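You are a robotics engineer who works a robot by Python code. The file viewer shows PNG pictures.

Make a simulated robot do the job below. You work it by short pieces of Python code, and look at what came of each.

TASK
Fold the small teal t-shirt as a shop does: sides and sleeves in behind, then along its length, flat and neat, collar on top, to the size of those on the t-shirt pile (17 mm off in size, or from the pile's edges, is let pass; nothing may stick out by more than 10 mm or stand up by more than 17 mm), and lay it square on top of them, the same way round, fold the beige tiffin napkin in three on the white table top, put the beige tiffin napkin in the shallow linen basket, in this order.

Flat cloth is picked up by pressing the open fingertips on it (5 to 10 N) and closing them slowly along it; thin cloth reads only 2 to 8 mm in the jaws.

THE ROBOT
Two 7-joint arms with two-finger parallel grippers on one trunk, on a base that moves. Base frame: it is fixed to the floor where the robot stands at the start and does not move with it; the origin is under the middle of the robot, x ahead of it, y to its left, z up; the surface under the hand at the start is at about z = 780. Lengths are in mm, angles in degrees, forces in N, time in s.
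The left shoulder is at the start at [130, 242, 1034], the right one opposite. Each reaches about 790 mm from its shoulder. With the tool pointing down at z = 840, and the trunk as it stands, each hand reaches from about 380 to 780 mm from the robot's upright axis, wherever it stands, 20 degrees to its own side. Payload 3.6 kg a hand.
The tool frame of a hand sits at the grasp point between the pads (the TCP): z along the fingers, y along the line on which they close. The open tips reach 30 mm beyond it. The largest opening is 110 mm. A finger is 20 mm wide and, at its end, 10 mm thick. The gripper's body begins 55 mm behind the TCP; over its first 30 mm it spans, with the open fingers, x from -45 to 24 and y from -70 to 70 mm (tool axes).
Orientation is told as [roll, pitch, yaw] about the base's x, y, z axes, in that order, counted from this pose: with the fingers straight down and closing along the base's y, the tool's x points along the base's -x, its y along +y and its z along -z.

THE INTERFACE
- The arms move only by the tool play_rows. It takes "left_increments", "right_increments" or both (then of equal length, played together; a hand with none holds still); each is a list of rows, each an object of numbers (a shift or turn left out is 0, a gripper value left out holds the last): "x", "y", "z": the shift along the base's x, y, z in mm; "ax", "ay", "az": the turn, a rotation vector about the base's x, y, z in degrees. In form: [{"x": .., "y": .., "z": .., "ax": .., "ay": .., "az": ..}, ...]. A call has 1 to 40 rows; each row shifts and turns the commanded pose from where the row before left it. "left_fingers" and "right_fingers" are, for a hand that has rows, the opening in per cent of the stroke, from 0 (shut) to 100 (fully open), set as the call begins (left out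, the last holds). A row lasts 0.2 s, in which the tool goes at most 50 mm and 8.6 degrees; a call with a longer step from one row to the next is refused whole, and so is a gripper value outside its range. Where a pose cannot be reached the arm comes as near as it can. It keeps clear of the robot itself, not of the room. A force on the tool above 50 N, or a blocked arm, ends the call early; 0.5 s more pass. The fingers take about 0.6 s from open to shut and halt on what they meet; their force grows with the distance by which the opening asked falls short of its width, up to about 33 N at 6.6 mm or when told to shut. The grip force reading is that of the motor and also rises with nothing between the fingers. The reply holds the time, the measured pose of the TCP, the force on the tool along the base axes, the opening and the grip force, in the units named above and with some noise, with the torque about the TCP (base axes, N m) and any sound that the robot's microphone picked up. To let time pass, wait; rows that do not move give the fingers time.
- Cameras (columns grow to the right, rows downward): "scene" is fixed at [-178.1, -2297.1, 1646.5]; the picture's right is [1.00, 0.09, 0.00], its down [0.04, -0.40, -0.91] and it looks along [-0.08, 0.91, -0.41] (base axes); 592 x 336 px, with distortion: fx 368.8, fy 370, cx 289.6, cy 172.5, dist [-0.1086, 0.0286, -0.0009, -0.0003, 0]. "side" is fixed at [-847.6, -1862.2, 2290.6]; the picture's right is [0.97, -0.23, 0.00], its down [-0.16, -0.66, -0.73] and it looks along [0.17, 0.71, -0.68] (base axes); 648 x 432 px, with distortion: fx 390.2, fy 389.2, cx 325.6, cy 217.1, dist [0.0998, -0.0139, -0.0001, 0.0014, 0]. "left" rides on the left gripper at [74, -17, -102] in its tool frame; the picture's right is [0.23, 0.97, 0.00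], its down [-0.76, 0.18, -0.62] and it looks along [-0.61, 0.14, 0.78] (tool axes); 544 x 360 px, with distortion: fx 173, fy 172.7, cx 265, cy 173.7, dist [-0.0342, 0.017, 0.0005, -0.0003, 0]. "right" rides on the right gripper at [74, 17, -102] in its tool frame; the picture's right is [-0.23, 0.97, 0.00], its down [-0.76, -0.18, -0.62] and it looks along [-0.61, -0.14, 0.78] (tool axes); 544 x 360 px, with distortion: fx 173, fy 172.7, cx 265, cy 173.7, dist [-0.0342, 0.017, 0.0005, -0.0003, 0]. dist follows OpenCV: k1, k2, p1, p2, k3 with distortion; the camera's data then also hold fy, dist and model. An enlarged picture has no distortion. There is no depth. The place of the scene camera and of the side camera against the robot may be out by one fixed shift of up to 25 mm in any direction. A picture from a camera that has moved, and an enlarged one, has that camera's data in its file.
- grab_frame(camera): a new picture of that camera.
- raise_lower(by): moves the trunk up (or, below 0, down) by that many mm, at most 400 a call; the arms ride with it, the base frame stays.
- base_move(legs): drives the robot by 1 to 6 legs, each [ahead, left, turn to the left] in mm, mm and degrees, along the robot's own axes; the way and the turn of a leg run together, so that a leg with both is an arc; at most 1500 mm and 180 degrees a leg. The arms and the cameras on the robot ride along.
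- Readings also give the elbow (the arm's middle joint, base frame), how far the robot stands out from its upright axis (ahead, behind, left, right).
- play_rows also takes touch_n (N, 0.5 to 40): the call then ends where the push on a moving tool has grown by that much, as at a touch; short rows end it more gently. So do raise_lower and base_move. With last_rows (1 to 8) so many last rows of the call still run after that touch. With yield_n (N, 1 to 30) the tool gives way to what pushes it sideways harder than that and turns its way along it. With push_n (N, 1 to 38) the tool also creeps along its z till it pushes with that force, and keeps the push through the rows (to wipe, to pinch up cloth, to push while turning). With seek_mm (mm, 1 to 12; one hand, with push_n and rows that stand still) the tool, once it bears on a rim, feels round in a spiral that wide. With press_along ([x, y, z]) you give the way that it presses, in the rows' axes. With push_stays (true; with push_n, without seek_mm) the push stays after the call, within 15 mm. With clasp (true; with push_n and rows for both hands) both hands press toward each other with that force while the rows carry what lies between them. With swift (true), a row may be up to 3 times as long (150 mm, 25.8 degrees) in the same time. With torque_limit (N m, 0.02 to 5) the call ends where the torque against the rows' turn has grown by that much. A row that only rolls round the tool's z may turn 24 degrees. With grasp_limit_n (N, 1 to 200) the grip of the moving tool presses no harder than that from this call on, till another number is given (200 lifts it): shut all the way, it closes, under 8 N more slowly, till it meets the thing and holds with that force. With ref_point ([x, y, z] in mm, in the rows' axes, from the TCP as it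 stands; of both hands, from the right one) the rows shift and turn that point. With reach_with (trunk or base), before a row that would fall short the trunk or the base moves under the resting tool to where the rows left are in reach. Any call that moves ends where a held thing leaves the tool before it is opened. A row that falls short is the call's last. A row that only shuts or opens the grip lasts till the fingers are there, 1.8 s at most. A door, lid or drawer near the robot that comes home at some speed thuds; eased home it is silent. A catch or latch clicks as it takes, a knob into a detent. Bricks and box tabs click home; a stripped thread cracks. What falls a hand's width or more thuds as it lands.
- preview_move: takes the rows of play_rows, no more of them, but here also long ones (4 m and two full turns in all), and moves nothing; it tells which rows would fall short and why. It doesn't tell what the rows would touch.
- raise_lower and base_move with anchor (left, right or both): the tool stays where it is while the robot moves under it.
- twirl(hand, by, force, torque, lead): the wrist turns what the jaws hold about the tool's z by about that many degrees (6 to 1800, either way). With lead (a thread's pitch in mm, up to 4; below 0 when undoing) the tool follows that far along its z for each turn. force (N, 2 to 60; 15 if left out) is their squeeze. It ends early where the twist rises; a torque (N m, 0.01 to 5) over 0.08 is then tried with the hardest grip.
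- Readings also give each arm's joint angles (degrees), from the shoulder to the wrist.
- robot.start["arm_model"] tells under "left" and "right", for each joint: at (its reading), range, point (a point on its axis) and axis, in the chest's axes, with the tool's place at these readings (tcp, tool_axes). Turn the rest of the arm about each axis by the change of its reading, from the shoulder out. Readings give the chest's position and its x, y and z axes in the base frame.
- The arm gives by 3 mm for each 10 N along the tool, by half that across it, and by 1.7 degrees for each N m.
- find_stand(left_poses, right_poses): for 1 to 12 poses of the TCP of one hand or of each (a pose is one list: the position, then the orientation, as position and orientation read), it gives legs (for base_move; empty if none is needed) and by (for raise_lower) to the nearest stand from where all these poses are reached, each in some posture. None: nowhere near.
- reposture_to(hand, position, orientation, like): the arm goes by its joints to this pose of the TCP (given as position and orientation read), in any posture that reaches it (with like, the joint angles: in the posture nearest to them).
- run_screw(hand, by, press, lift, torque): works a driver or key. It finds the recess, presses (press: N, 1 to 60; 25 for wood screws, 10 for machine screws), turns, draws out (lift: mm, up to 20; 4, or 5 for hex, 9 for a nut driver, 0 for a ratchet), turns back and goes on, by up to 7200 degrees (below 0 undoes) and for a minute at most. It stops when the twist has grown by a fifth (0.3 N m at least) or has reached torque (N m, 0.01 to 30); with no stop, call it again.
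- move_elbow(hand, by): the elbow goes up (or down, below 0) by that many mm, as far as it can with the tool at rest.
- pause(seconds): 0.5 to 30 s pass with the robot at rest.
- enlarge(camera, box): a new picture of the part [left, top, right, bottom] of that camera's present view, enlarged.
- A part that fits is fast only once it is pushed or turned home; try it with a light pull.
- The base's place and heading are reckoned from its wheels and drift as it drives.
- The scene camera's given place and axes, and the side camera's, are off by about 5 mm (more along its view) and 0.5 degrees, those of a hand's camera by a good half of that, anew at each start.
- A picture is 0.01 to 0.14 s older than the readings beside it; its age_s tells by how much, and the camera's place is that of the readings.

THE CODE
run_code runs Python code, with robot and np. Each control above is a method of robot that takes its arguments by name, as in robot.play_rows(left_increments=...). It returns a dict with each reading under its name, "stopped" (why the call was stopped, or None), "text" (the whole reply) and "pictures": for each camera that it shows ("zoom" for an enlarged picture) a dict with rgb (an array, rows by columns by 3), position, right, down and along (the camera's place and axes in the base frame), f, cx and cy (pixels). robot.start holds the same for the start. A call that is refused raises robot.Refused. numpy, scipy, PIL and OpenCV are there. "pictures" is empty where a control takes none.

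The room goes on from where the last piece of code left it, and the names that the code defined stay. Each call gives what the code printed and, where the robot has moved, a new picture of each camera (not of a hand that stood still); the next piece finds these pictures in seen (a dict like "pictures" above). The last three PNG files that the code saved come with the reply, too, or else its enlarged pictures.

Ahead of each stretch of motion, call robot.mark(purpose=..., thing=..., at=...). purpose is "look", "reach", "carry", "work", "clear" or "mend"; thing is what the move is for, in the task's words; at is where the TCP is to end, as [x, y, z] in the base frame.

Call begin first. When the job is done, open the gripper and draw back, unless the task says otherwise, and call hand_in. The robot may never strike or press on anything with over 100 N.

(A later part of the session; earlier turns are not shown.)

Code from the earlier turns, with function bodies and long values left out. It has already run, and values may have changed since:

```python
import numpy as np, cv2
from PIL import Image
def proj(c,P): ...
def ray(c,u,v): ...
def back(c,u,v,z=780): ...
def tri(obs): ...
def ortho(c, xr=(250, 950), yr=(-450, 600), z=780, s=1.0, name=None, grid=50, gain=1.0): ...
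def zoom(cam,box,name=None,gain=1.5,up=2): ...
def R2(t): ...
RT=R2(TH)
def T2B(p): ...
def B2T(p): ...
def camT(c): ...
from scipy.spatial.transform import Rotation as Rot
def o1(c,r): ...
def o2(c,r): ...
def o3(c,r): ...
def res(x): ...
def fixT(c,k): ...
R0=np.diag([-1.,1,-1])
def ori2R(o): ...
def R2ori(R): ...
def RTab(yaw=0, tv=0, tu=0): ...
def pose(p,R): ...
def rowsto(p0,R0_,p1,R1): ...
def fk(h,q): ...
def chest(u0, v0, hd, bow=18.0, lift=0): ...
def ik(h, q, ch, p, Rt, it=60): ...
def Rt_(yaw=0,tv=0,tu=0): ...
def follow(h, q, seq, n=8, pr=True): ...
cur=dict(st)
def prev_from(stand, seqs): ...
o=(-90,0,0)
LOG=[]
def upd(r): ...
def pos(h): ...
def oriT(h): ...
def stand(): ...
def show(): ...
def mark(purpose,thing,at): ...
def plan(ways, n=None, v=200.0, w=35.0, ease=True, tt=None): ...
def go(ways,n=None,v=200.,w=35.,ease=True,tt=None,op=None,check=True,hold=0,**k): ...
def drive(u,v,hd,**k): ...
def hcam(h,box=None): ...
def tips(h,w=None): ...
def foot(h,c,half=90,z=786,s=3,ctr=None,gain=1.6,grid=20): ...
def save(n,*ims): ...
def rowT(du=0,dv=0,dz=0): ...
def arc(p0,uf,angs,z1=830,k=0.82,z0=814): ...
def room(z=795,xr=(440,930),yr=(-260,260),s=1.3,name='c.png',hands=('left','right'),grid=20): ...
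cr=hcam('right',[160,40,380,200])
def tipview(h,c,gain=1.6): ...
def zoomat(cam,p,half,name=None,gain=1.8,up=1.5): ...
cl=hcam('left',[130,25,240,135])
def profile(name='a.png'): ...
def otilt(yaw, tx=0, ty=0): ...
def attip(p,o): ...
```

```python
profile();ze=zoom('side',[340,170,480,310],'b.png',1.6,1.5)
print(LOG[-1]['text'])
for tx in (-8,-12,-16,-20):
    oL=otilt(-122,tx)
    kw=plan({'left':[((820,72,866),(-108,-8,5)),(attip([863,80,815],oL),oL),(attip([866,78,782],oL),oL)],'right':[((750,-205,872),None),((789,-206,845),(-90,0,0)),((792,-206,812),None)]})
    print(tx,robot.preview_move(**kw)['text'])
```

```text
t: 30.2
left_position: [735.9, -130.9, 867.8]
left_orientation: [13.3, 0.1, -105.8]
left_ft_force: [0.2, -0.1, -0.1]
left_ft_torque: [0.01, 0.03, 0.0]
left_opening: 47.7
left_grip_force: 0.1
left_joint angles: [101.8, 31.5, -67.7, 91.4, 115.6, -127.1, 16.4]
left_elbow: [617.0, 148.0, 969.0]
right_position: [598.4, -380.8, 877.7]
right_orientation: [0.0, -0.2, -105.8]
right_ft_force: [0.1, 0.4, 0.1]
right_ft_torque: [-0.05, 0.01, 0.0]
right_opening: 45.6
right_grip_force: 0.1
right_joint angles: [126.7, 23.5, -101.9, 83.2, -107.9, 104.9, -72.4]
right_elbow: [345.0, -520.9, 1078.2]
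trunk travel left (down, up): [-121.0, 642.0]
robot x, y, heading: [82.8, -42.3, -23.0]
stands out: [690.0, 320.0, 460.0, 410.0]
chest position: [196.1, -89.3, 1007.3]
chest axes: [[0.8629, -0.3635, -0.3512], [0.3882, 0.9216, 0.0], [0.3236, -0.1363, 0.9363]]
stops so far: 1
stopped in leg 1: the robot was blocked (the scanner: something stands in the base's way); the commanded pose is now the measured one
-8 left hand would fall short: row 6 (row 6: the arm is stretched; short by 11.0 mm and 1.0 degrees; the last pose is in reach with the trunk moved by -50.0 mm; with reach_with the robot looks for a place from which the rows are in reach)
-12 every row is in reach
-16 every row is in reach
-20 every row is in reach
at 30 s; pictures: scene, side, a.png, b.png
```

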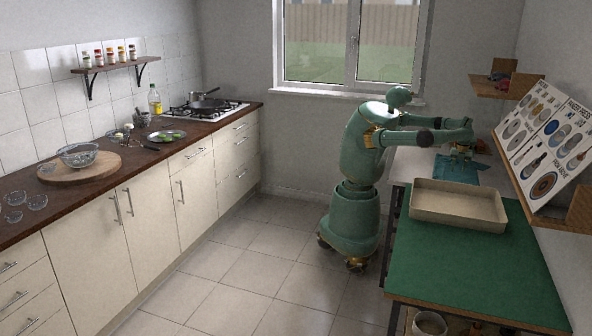

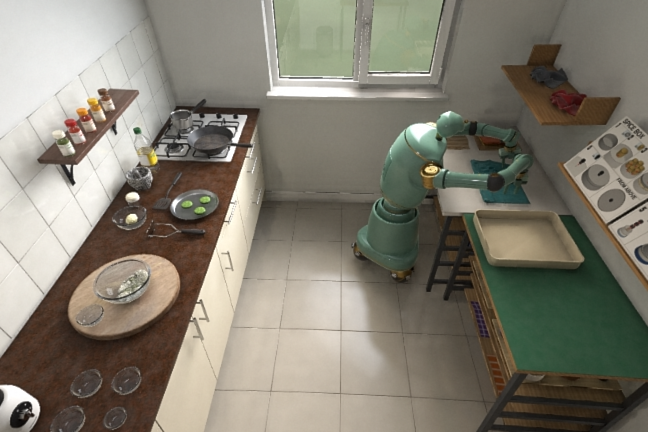

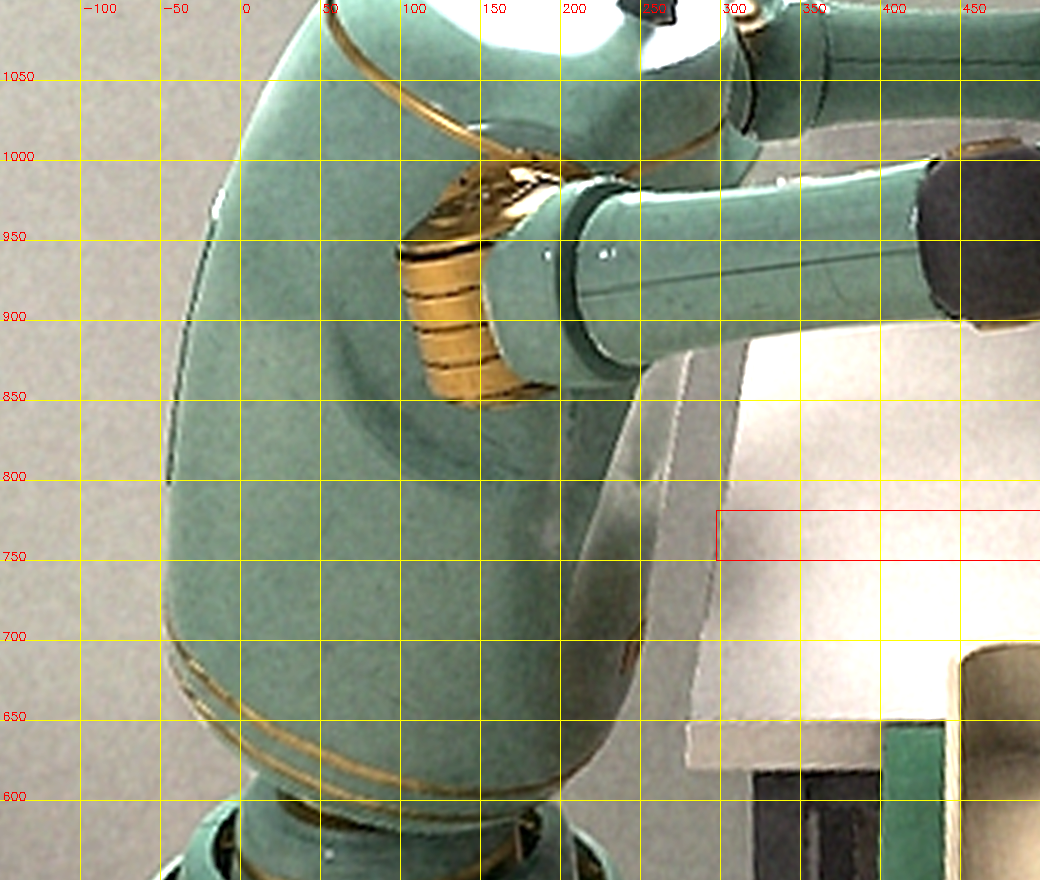

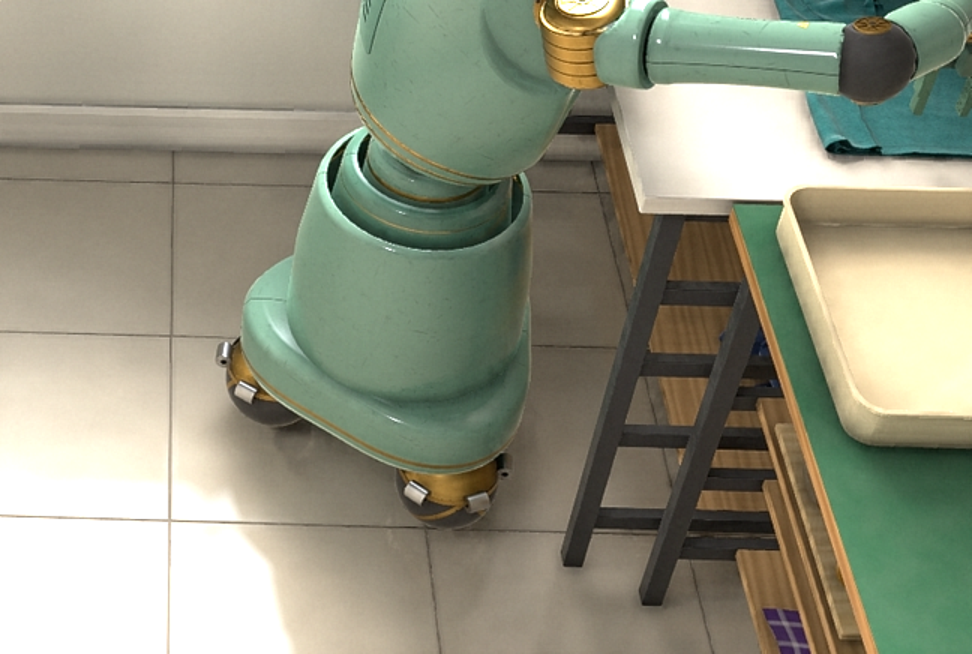

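```python
oL=otilt(-122,-15)
go({'left':[((815,72,866),(-108,-10,7)),(attip([862,80,815],oL),oL)],'right':[((750,-205,872),None),((789,-206,845),(-90,0,0))]},op={'left':40,'right':34});show()
def foot(h,c,half=90,z=786,s=3,ctr=None,gain=1.6,grid=20):
    p=pos(h) if ctr is None else ctr;xr=(round(p[0])-half,round(p[0])+half);yr=(round(p[1])-half,round(p[1])+half)
    im=ortho(c,xr,yr,z=z,s=s,gain=gain,grid=grid)
    for q in tips(h):
        cv2.polylines(im,[np.array([[(yr[1]-a[1])*s,(xr[1]-a[0])*s] for a in q]).astype(np.int32)],True,(255,0,0),1)
    return im
cl=hcam('left',[150,40,380,200]);cr=hcam('right',[150,40,380,200])
save('b.png',foot('left',cl,gain=2.2),foot('right',cr))
```

```text
t 31.8 stopped None stand [ 91.3 -17.8  -7. ] chest [ 213.2  -31.7 1007.3] bow 20.6
  left [857.5  73.8 844.5] [-121.4   -7.5   12.7] F [ 0.   0.  -0.1] open 39.6 grip 0.0 elb [ 568.  147. 1000.] q [ 108.    1.  -65.   25.   92. -120.  -54.]
  right [ 788.6 -205.3  845. ] [-89.8   0.2  -0.1] F [-0.2  0.2  0. ] open 34.2 grip 0.1 elb [ 513. -293. 1038.] q [ 119.    2. -107.   34. -105.  107. -101.]
at 32 s; pictures: scene, right, left, side, b.png
```

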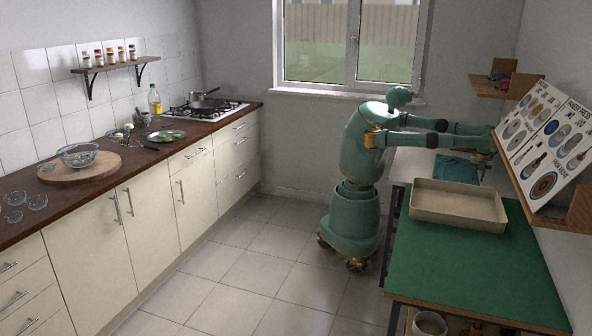

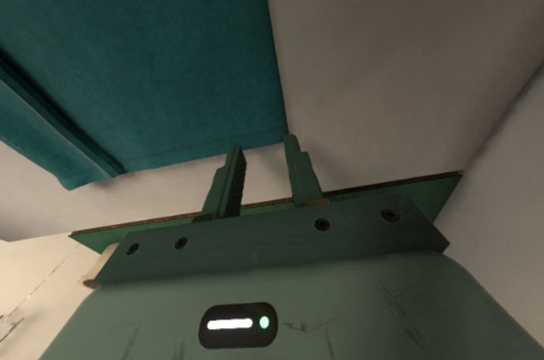

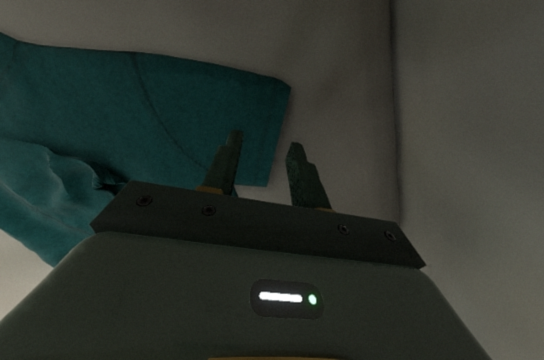

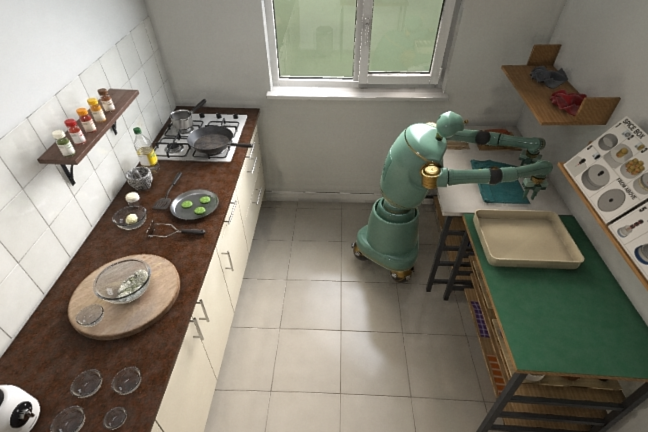

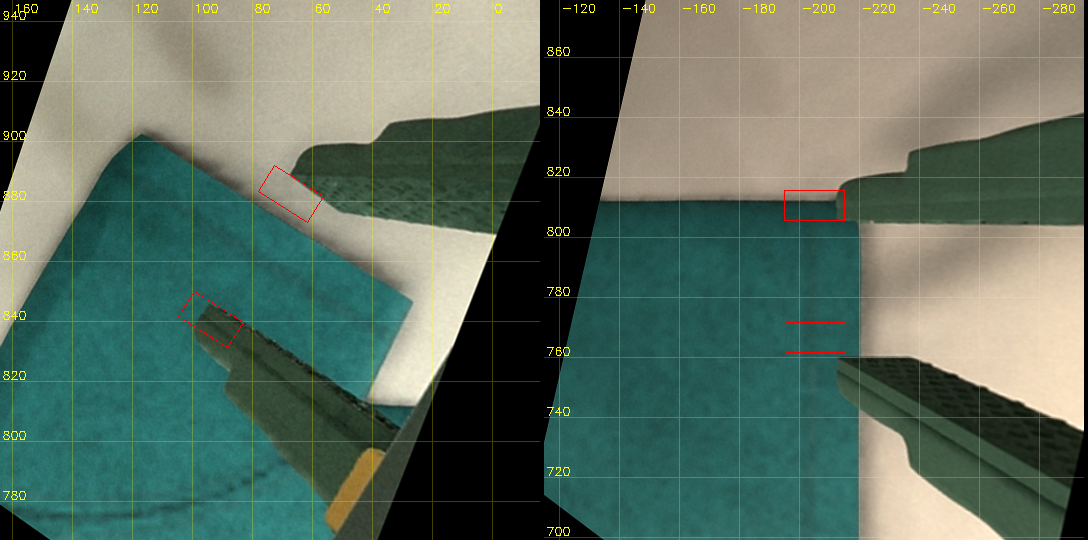

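```python
mark('reach','small teal t-shirt',[858,80,814])
go({'left':[(attip([860,85,795],oL),oL)],'right':[((795,-204,822),(-90,0,0))]},n=2)
Z0=[{'x':0.}]
r=upd(robot.play_rows(left_increments=Z0*7,right_increments=Z0*7,push_n=7));show()
cl=hcam('left',[180,70,360,200]);cr=hcam('right',[180,70,360,200])
save('b.png',tipview('left',cl,2.5),tipview('right',cr,2))
```

```text
t 34.3 stopped None stand [ 91.3 -17.8  -7. ] chest [ 211.9  -31.5 1007.6] bow 20.5
  left [857.2  80.4 813.4] [-120.8   -7.8   13.1] F [-0.2 -0.3  7.8] open 39.6 grip 0.1 elb [568. 157. 980.] q [ 105.    3.  -66.   28.   90. -117.  -54.]
  right [ 793.9 -204.7  816. ] [-90.4  -0.4  -0. ] F [1.2 0.2 6.2] open 33.9 grip 0.0 elb [ 515. -284. 1018.] q [ 115.    0. -107.   30. -105.  103. -100.]
at 34 s; pictures: scene, right, left, side, b.png
```

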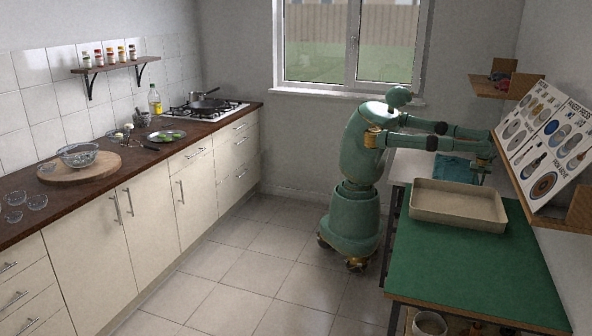

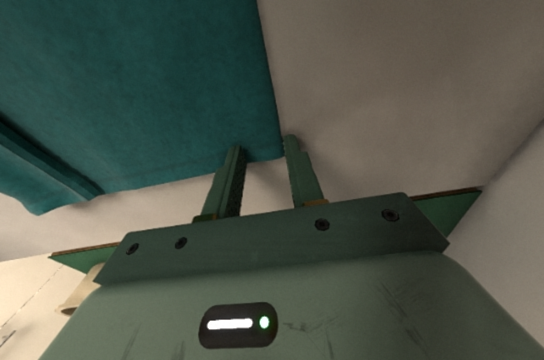

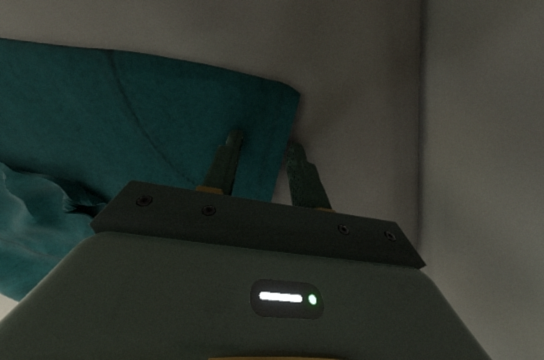

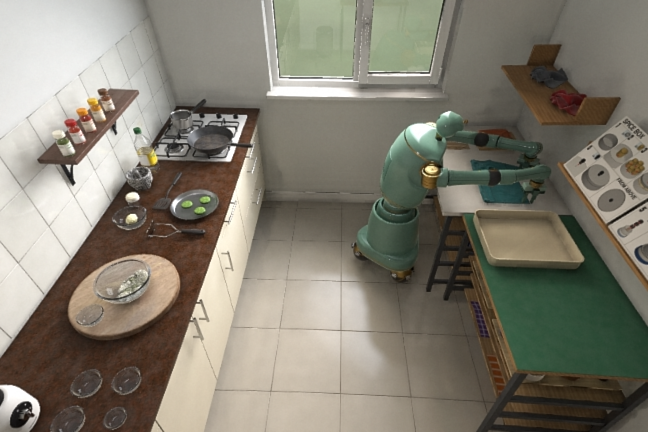

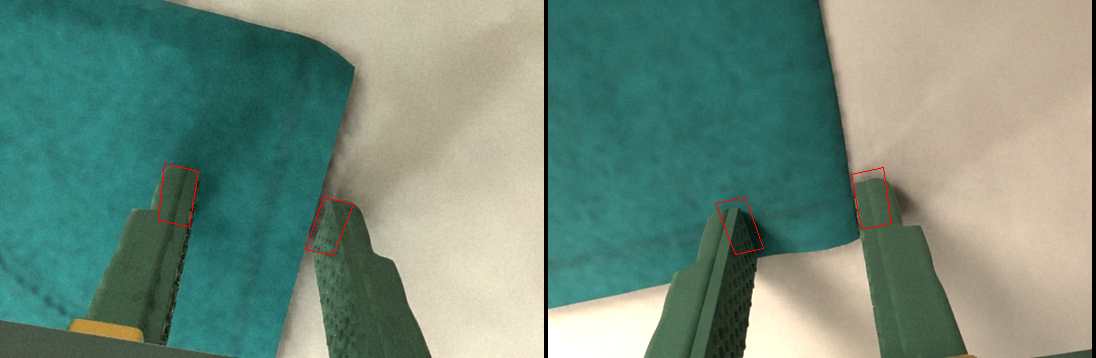

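```python
mark('work','small teal t-shirt',[845,88,813])
rl=[rowT(-4.9*.85,4.9*.53)]*3+[rowT()]*3;rr=[rowT(-4.3)]*3+[rowT()]*3
r=upd(robot.play_rows(left_increments=rl,right_increments=rr,left_fingers=0,right_fingers=0,push_n=7,grasp_limit_n=20));show()
cl=hcam('left',[180,70,360,200]);cr=hcam('right',[180,70,360,200])
save('b.png',tipview('left',cl,2.8),tipview('right',cr,2))
c1=zoomat('side',[850,70,790],120,'a.png',2.2)
```

```text
t 36.0 stopped None stand [ 91.3 -17.8  -7. ] chest [ 211.9  -31.4 1007.6] bow 20.5
  left [844.6  88.9 814.3] [-120.7   -8.1   12.7] F [ 0.3 -0.6  6.1] open 4.2 grip 20.0 elb [571. 194. 964.] q [ 102.    9.  -64.   42.   94. -124.  -45.]
  right [ 780.9 -204.4  816. ] [-90.4  -0.3  -0. ] F [0.7 0.4 7.8] open 3.9 grip 27.3 elb [ 512. -311. 1026.] q [ 116.    5. -106.   41. -106.  102.  -94.]
at 36 s; pictures: scene, right, left, side, b.png, a.png
```

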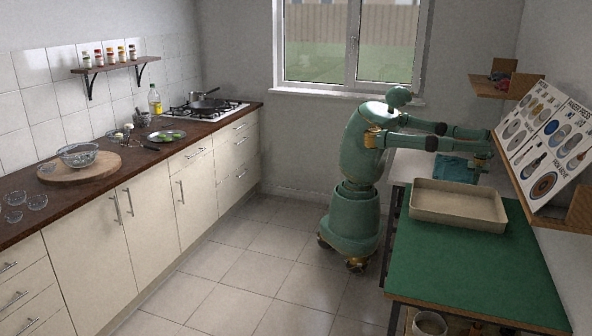

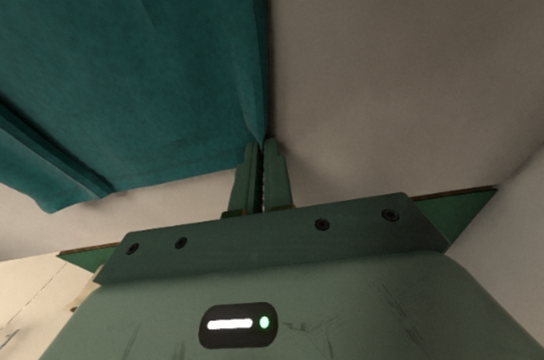

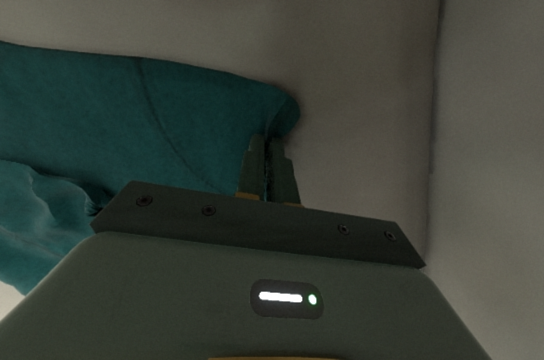

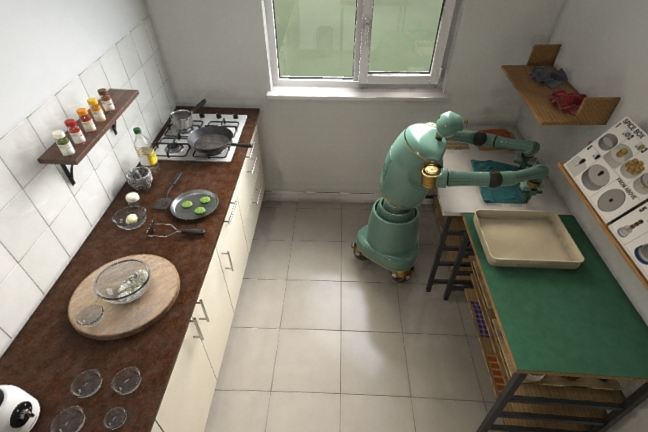

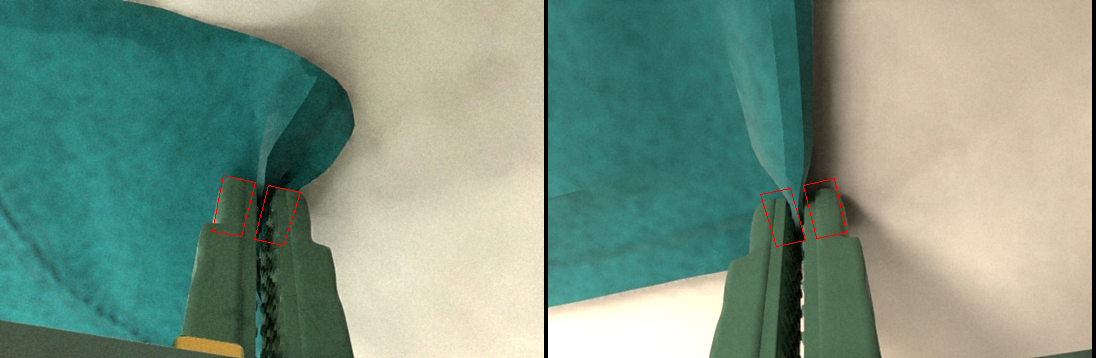

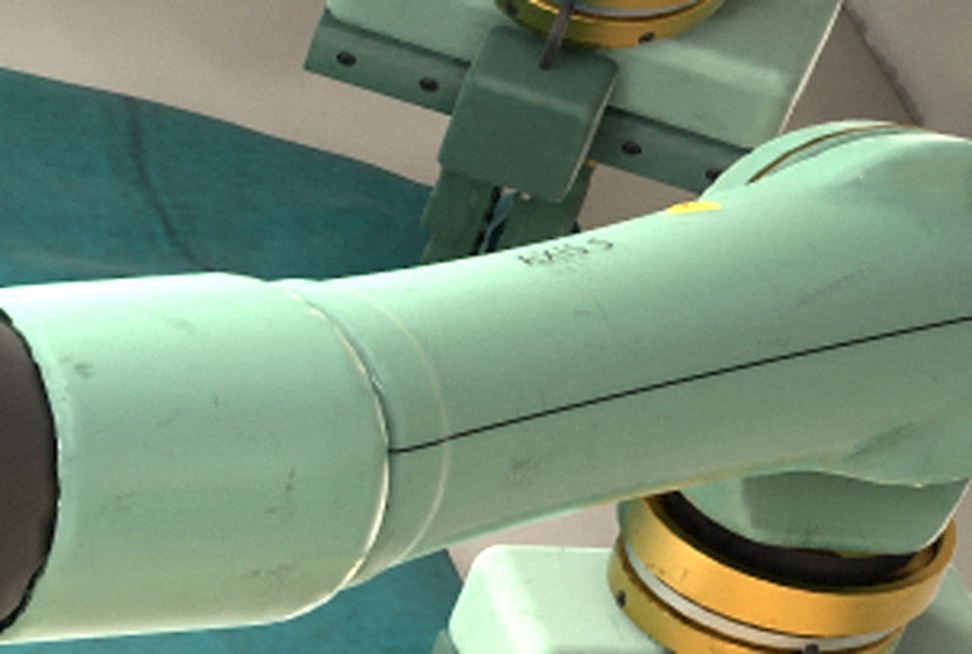

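```python
def tip(h): return pos(h)+RT.T@ori2R(cur[h+'_orientation'])@np.array([0,0,30.])
def slerp(o0,o1,f):
    A=Rt_(*o0);B=Rt_(*o1);R=Rot.from_rotvec(Rot.from_matrix(B@A.T).as_rotvec()*f).as_matrix()@A
    return tuple(Rot.from_matrix(R@R0).as_euler('zyx',degrees=True))
def arc2(p0,p1,o0,o1,angs,k=0.8):
    p0=np.array(p0,float);p1=np.array(p1,float);R=np.linalg.norm((p1-p0)[:2])/2;out=[]
    for a in angs:
        t=np.radians(a);f=(1-np.cos(t))/2;p=p0+(p1-p0)*f;p[2]=p0[2]+(p1[2]-p0[2])*a/180+k*R*np.sin(t)
        o=slerp(o0,o1,a/180);out.append((attip(p,o),o))
    return out
oL1=otilt(-58,0,-25);oR1=otilt(-90,0,-20);print(Rt_(*oL1)[:,2]*100,Rt_(*oR1)[:,2]*100)
TL,TR=tip('left'),tip('right');print(TL,TR)
angs=[20,45,70,95,120,145,165,180]
mark('work','small teal t-shirt',attip([648,95,812],oL1))
go({'left':arc2(TL,[650,95,812],oriT('left'),oL1,angs),'right':arc2(TR,[704,-204,803],oriT('right'),oR1,angs)},v=130,w=30);show()
room(s=1.2,xr=(500,820),name='d.png')
zs=zoom('side',[440,130,545,215],'a.png',up=1.5);zsc=zoom('scene',[410,130,495,190],'b.png',up=1.5)
```

```text
[ 35.8  22.4 -90.6] [ 34.2   0.  -94. ]
[848.8  95.5 785.3] [ 781.  -204.4  786. ]
t 39.3 stopped None stand [ 91.3 -17.8  -7. ] chest [ 213.4  -31.6 1006.7] bow 20.6
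  left [640.6  88.2 835.1] [-55.6 -20.7  14. ] F [0.1 0.1 0. ] open 4.2 grip 19.1 elb [ 546.  333. 1012.] q [ 113.   36.  -91.  120.  117. -128.   76.]
  right [ 694.8 -204.3  828.8] [-89.9 -19.8   0. ] F [ 0.   0.2 -0.1] open 4.2 grip 20.5 elb [ 465. -438. 1049.] q [ 122.   30. -103.   99. -124.   85.  -50.]
at 39 s; pictures: scene, right, left, side, d.png, a.png, b.png
```

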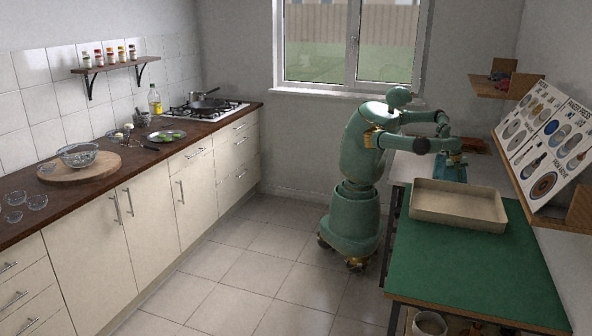

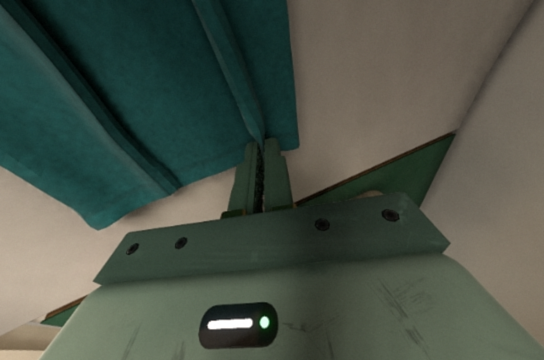

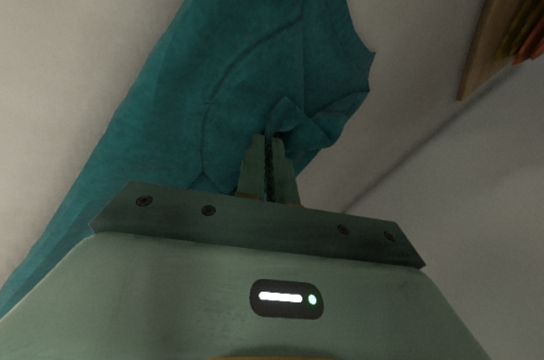

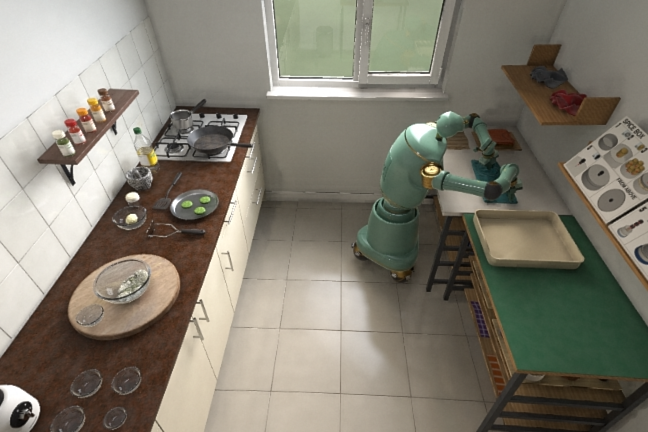

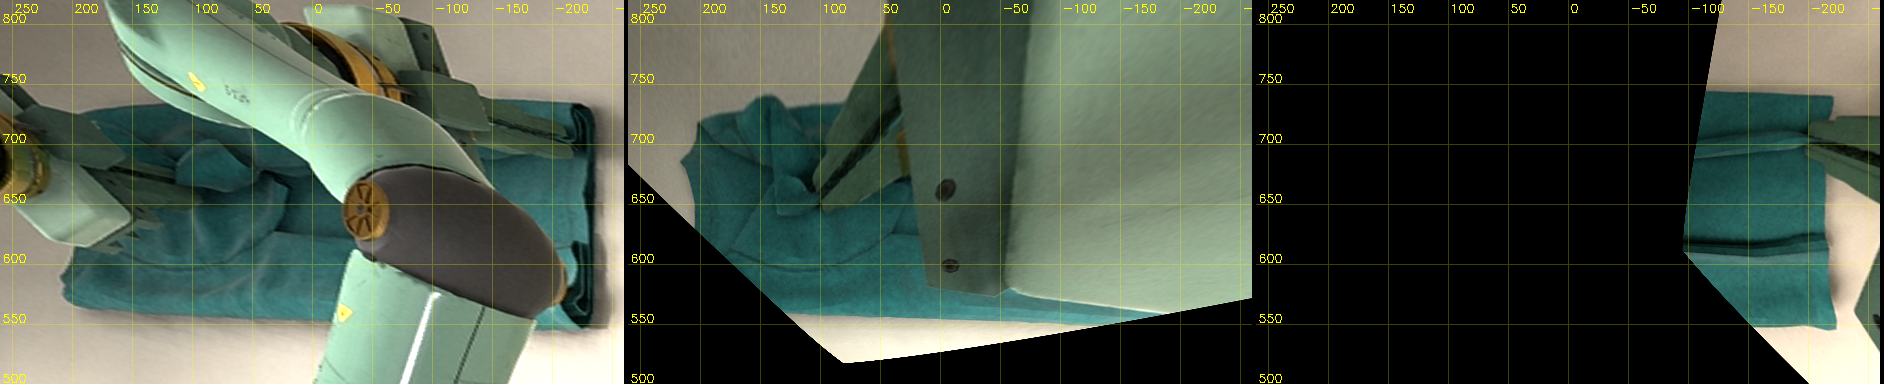

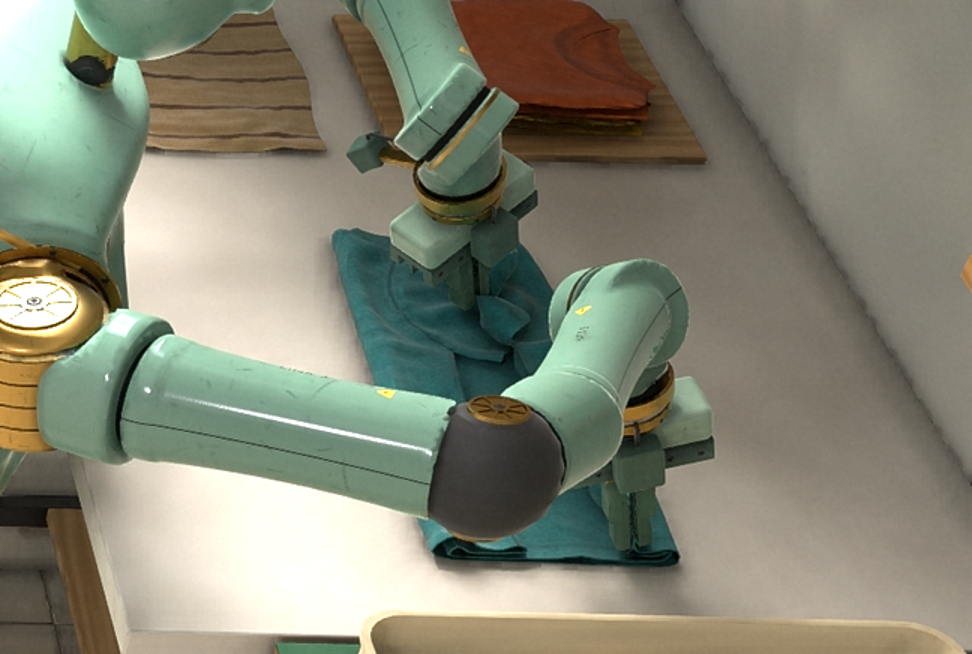

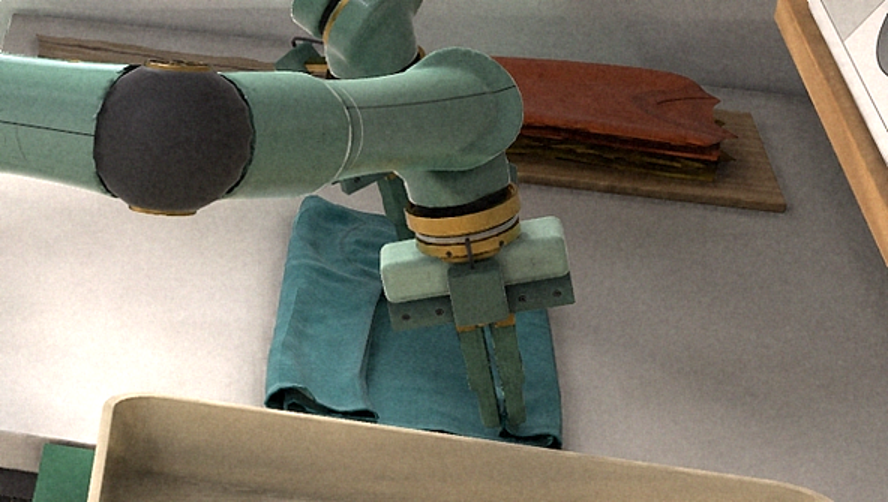

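```python
cl=hcam('left',[180,10,400,190]);cr=hcam('right',[40,0,320,240])
save('a.png',foot('left',cl,z=800,s=3.5,half=110,ctr=[670,130],gain=2.8),tipview('left',cl,2.8))
c1=zoomat('side',[660,90,800],140,'b.png',2.4)
c3=zoomat('side',[645,-215,790],130,'c.png',2.0)
```

```text
at 39 s; pictures: a.png, b.png, c.png
```

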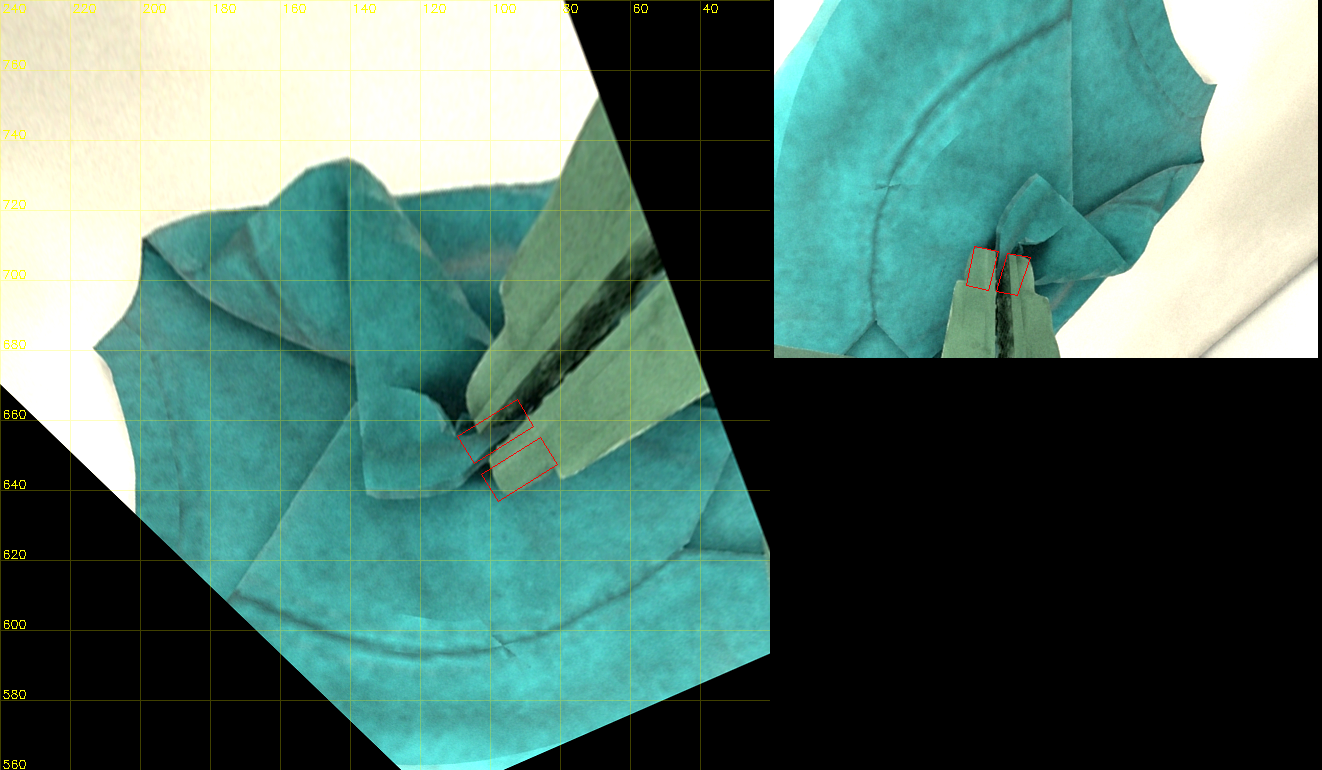

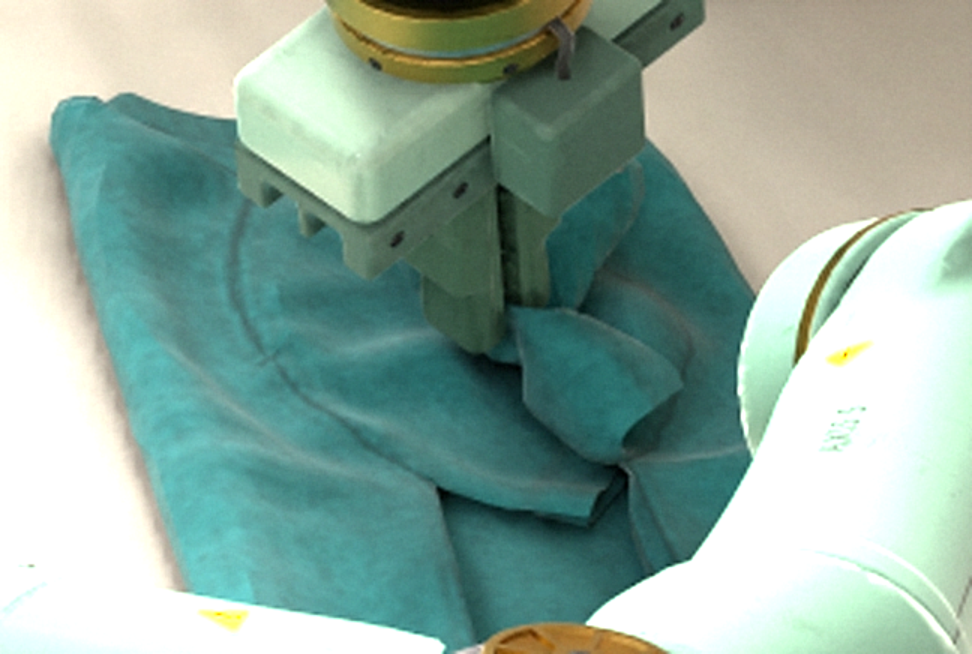

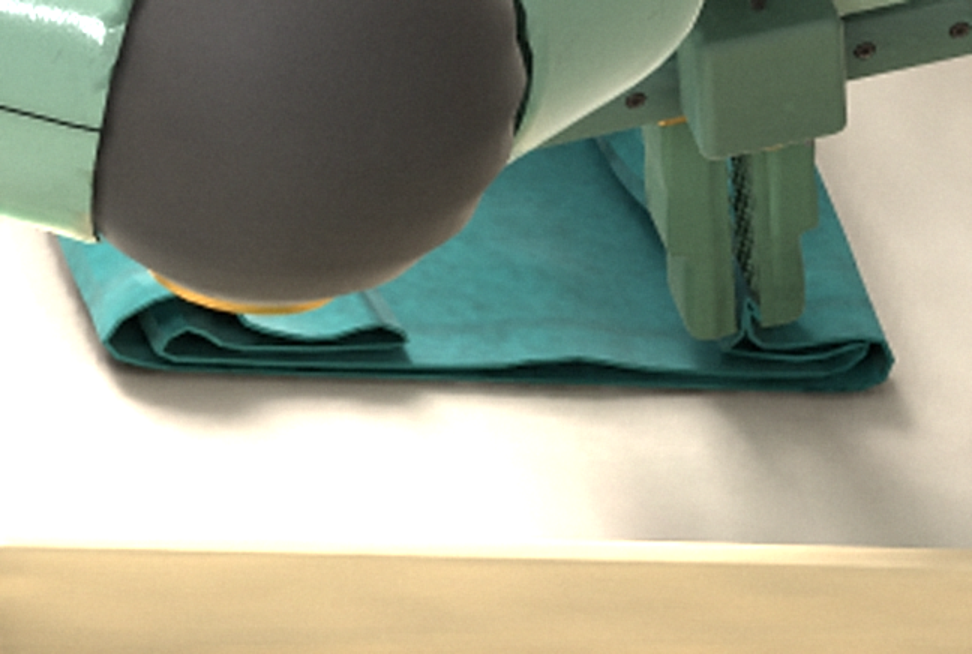

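```python
mark('mend','small teal t-shirt',[775,100,912])
oa=otilt(-45,0,-10);ob=otilt(-30,0,0)
go({'left':[(attip([665,96,855],slerp(oL1,oa,.4)),slerp(oL1,oa,.4)),(attip([715,98,893],oa),oa),(attip([772,100,886],ob),ob)]},v=130,w=30);show()
cl=hcam('left',[130,0,400,200])
save('a.png',foot('left',cl,z=792,s=3,half=120,ctr=[690,130],gain=2.5),tipview('left',cl,2.5))
c1=zoomat('side',[700,110,830],170,'b.png',2.2);c2=zoomat('scene',[700,110,830],170,'c.png',2.2)
```

```text
t 41.8 stopped None stand [ 91.3 -17.8  -7. ] chest [ 213.3  -31.7 1006.7] bow 20.6
  left [771.9 100.2 916.2] [-30.1  -0.1   0.2] F [-0.3 -1.1 -0.7] open 4.2 grip 18.7 elb [ 558.  288. 1049.] q [ 120.   27.  -86.   67.  139. -126.   62.]
  right [ 694.8 -204.2  828.3] [-89.9 -19.8   0. ] F [0.1 1.  0.1] open 4.2 grip 20.8 elb [ 465. -438. 1049.] q [ 122.   30. -103.   99. -124.   85.  -50.]
at 42 s; pictures: scene, left, side, a.png, b.png, c.png
```

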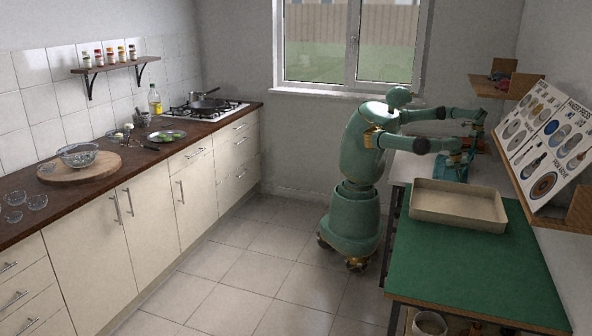

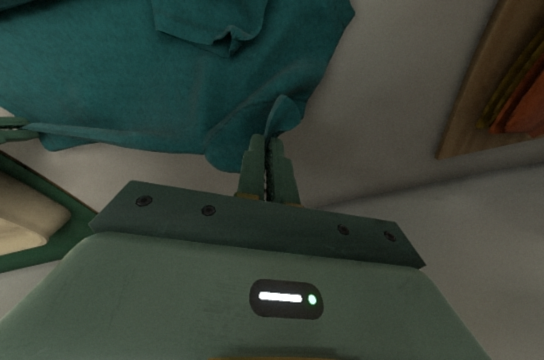

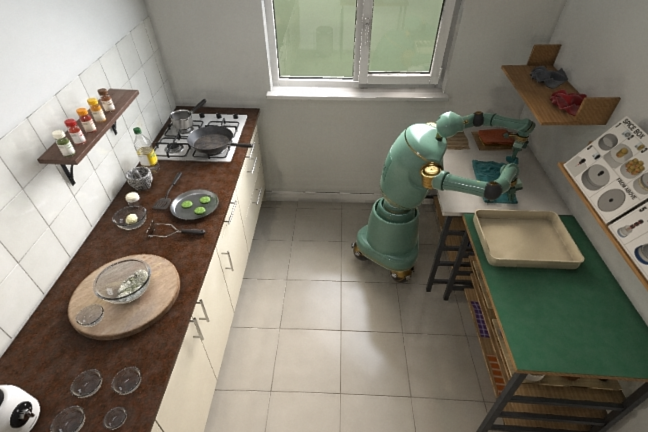

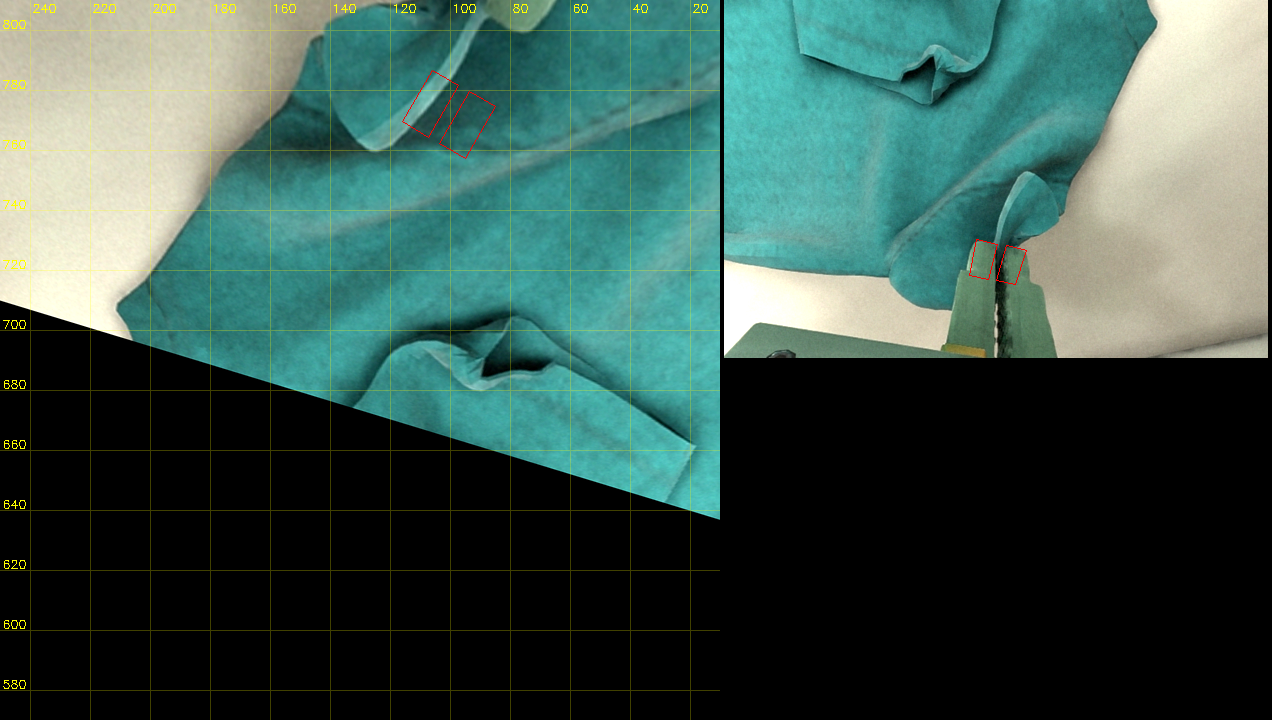

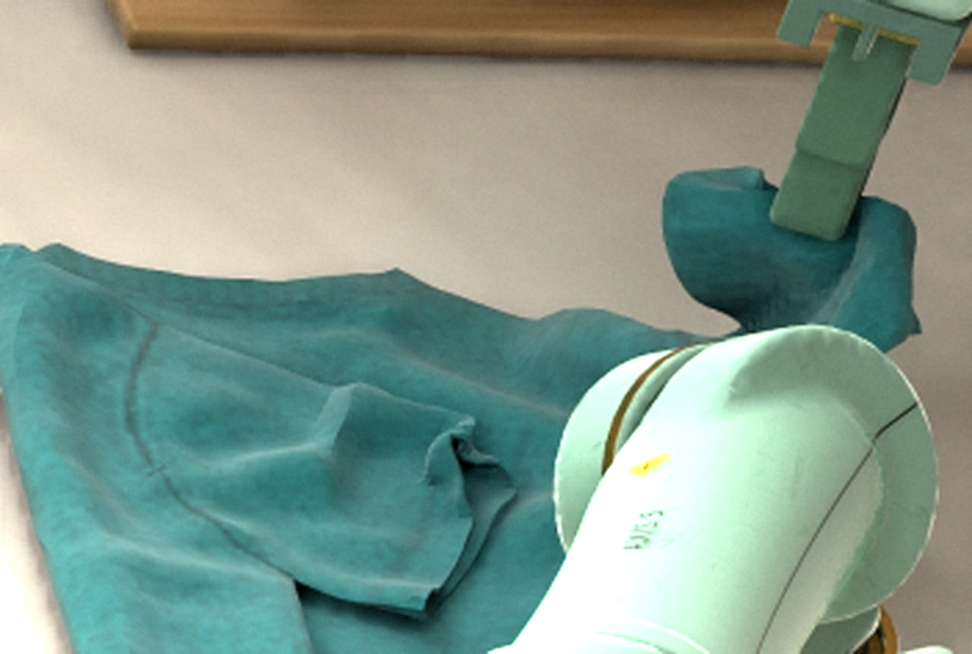

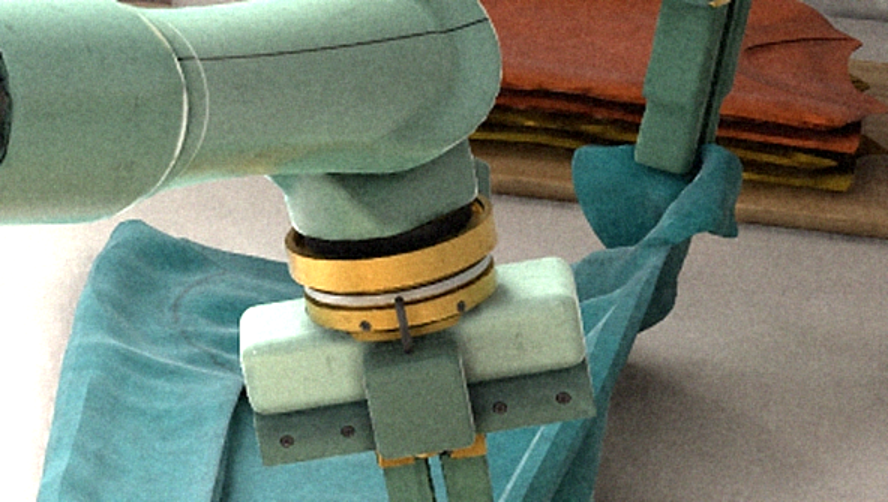

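```python
c1=zoomat('side',[660,130,790],200);cl=hcam('left')
save('a.png',ortho(c1,(520,820),(-20,260),z=787,s=2.4,gain=2.2,grid=20),ortho(cl,(520,820),(-20,260),z=787,s=2.4,gain=2.5,grid=20))
```

```text
at 42 s; pictures: a.png
```

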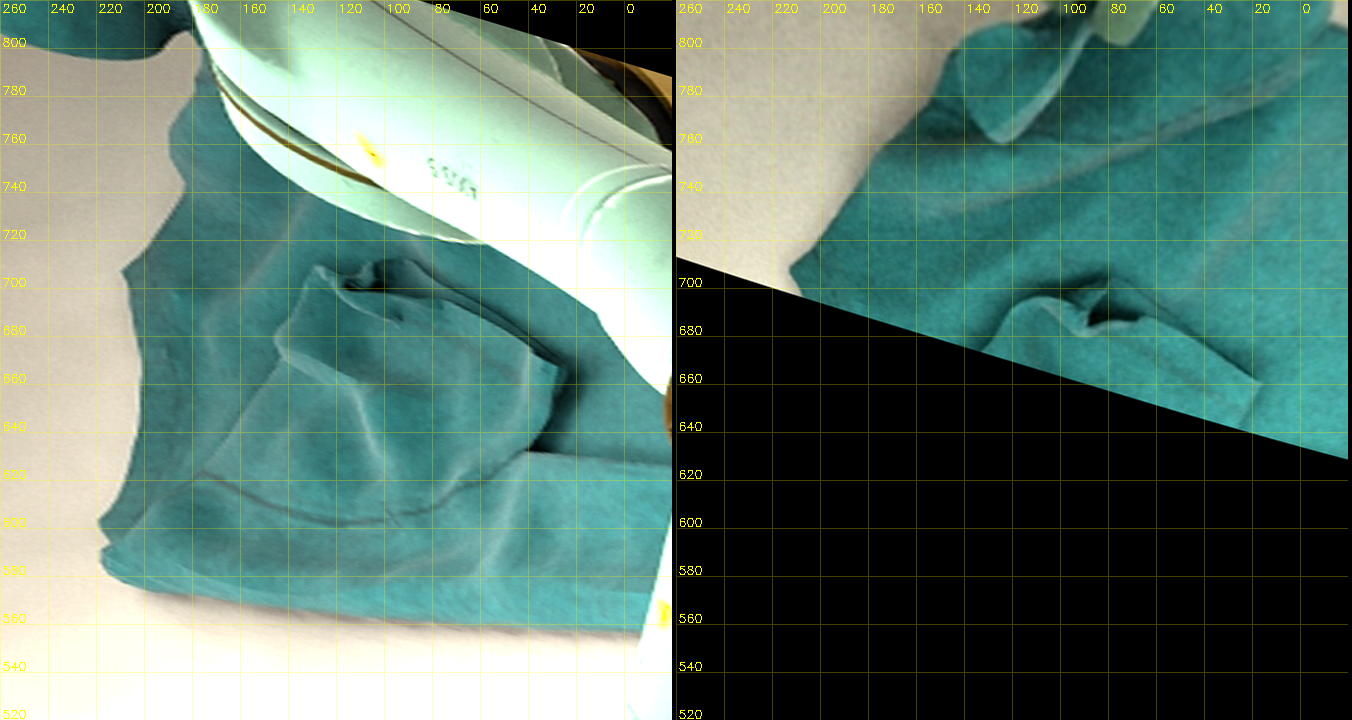

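```python
mark('work','small teal t-shirt',[660,96,840])
oa=otilt(-25,0,-5);ob=otilt(-28,0,-12);oc=otilt(-35,0,-20)
TR=tip('right')
go({'left':[(attip([738,102,882],oa),oa),(attip([700,103,858],ob),ob),(attip([668,103,816],oc),oc)],
    'right':[(attip([702,-204,802],oR1),oR1),(attip([698,-204,803],oR1),oR1),(attip([694,-204,802],oR1),oR1)]},v=110,w=30);show()
cl=hcam('left',[130,0,400,200])
save('a.png',foot('left',cl,z=797,s=3,half=120,ctr=[670,130],gain=2.5),tipview('left',cl,2.5))
c1=zoomat('side',[670,110,800],170,'b.png',2.2);room(s=1.2,xr=(500,820),name='d.png')
```

```text
t 44.2 stopped None stand [ 91.3 -17.8  -7. ] chest [ 212.6  -31.5 1008.1] bow 20.5
  left [661.4  94.7 843.4] [-33.1 -11.   16.5] F [ 0.   0.  -0.5] open 3.9 grip 18.4 elb [ 548.  320. 1041.] q [ 119.   34.  -97.  108.  126. -124.   88.]
  right [ 683.5 -204.1  829.7] [-89.9 -20.2   0.2] F [-0.2  0.3 -0.3] open 4.2 grip 21.1 elb [ 460. -444. 1051.] q [ 122.   31. -103.  102. -125.   85.  -48.]
at 44 s; pictures: scene, right, left, side, a.png, b.png, d.png
```

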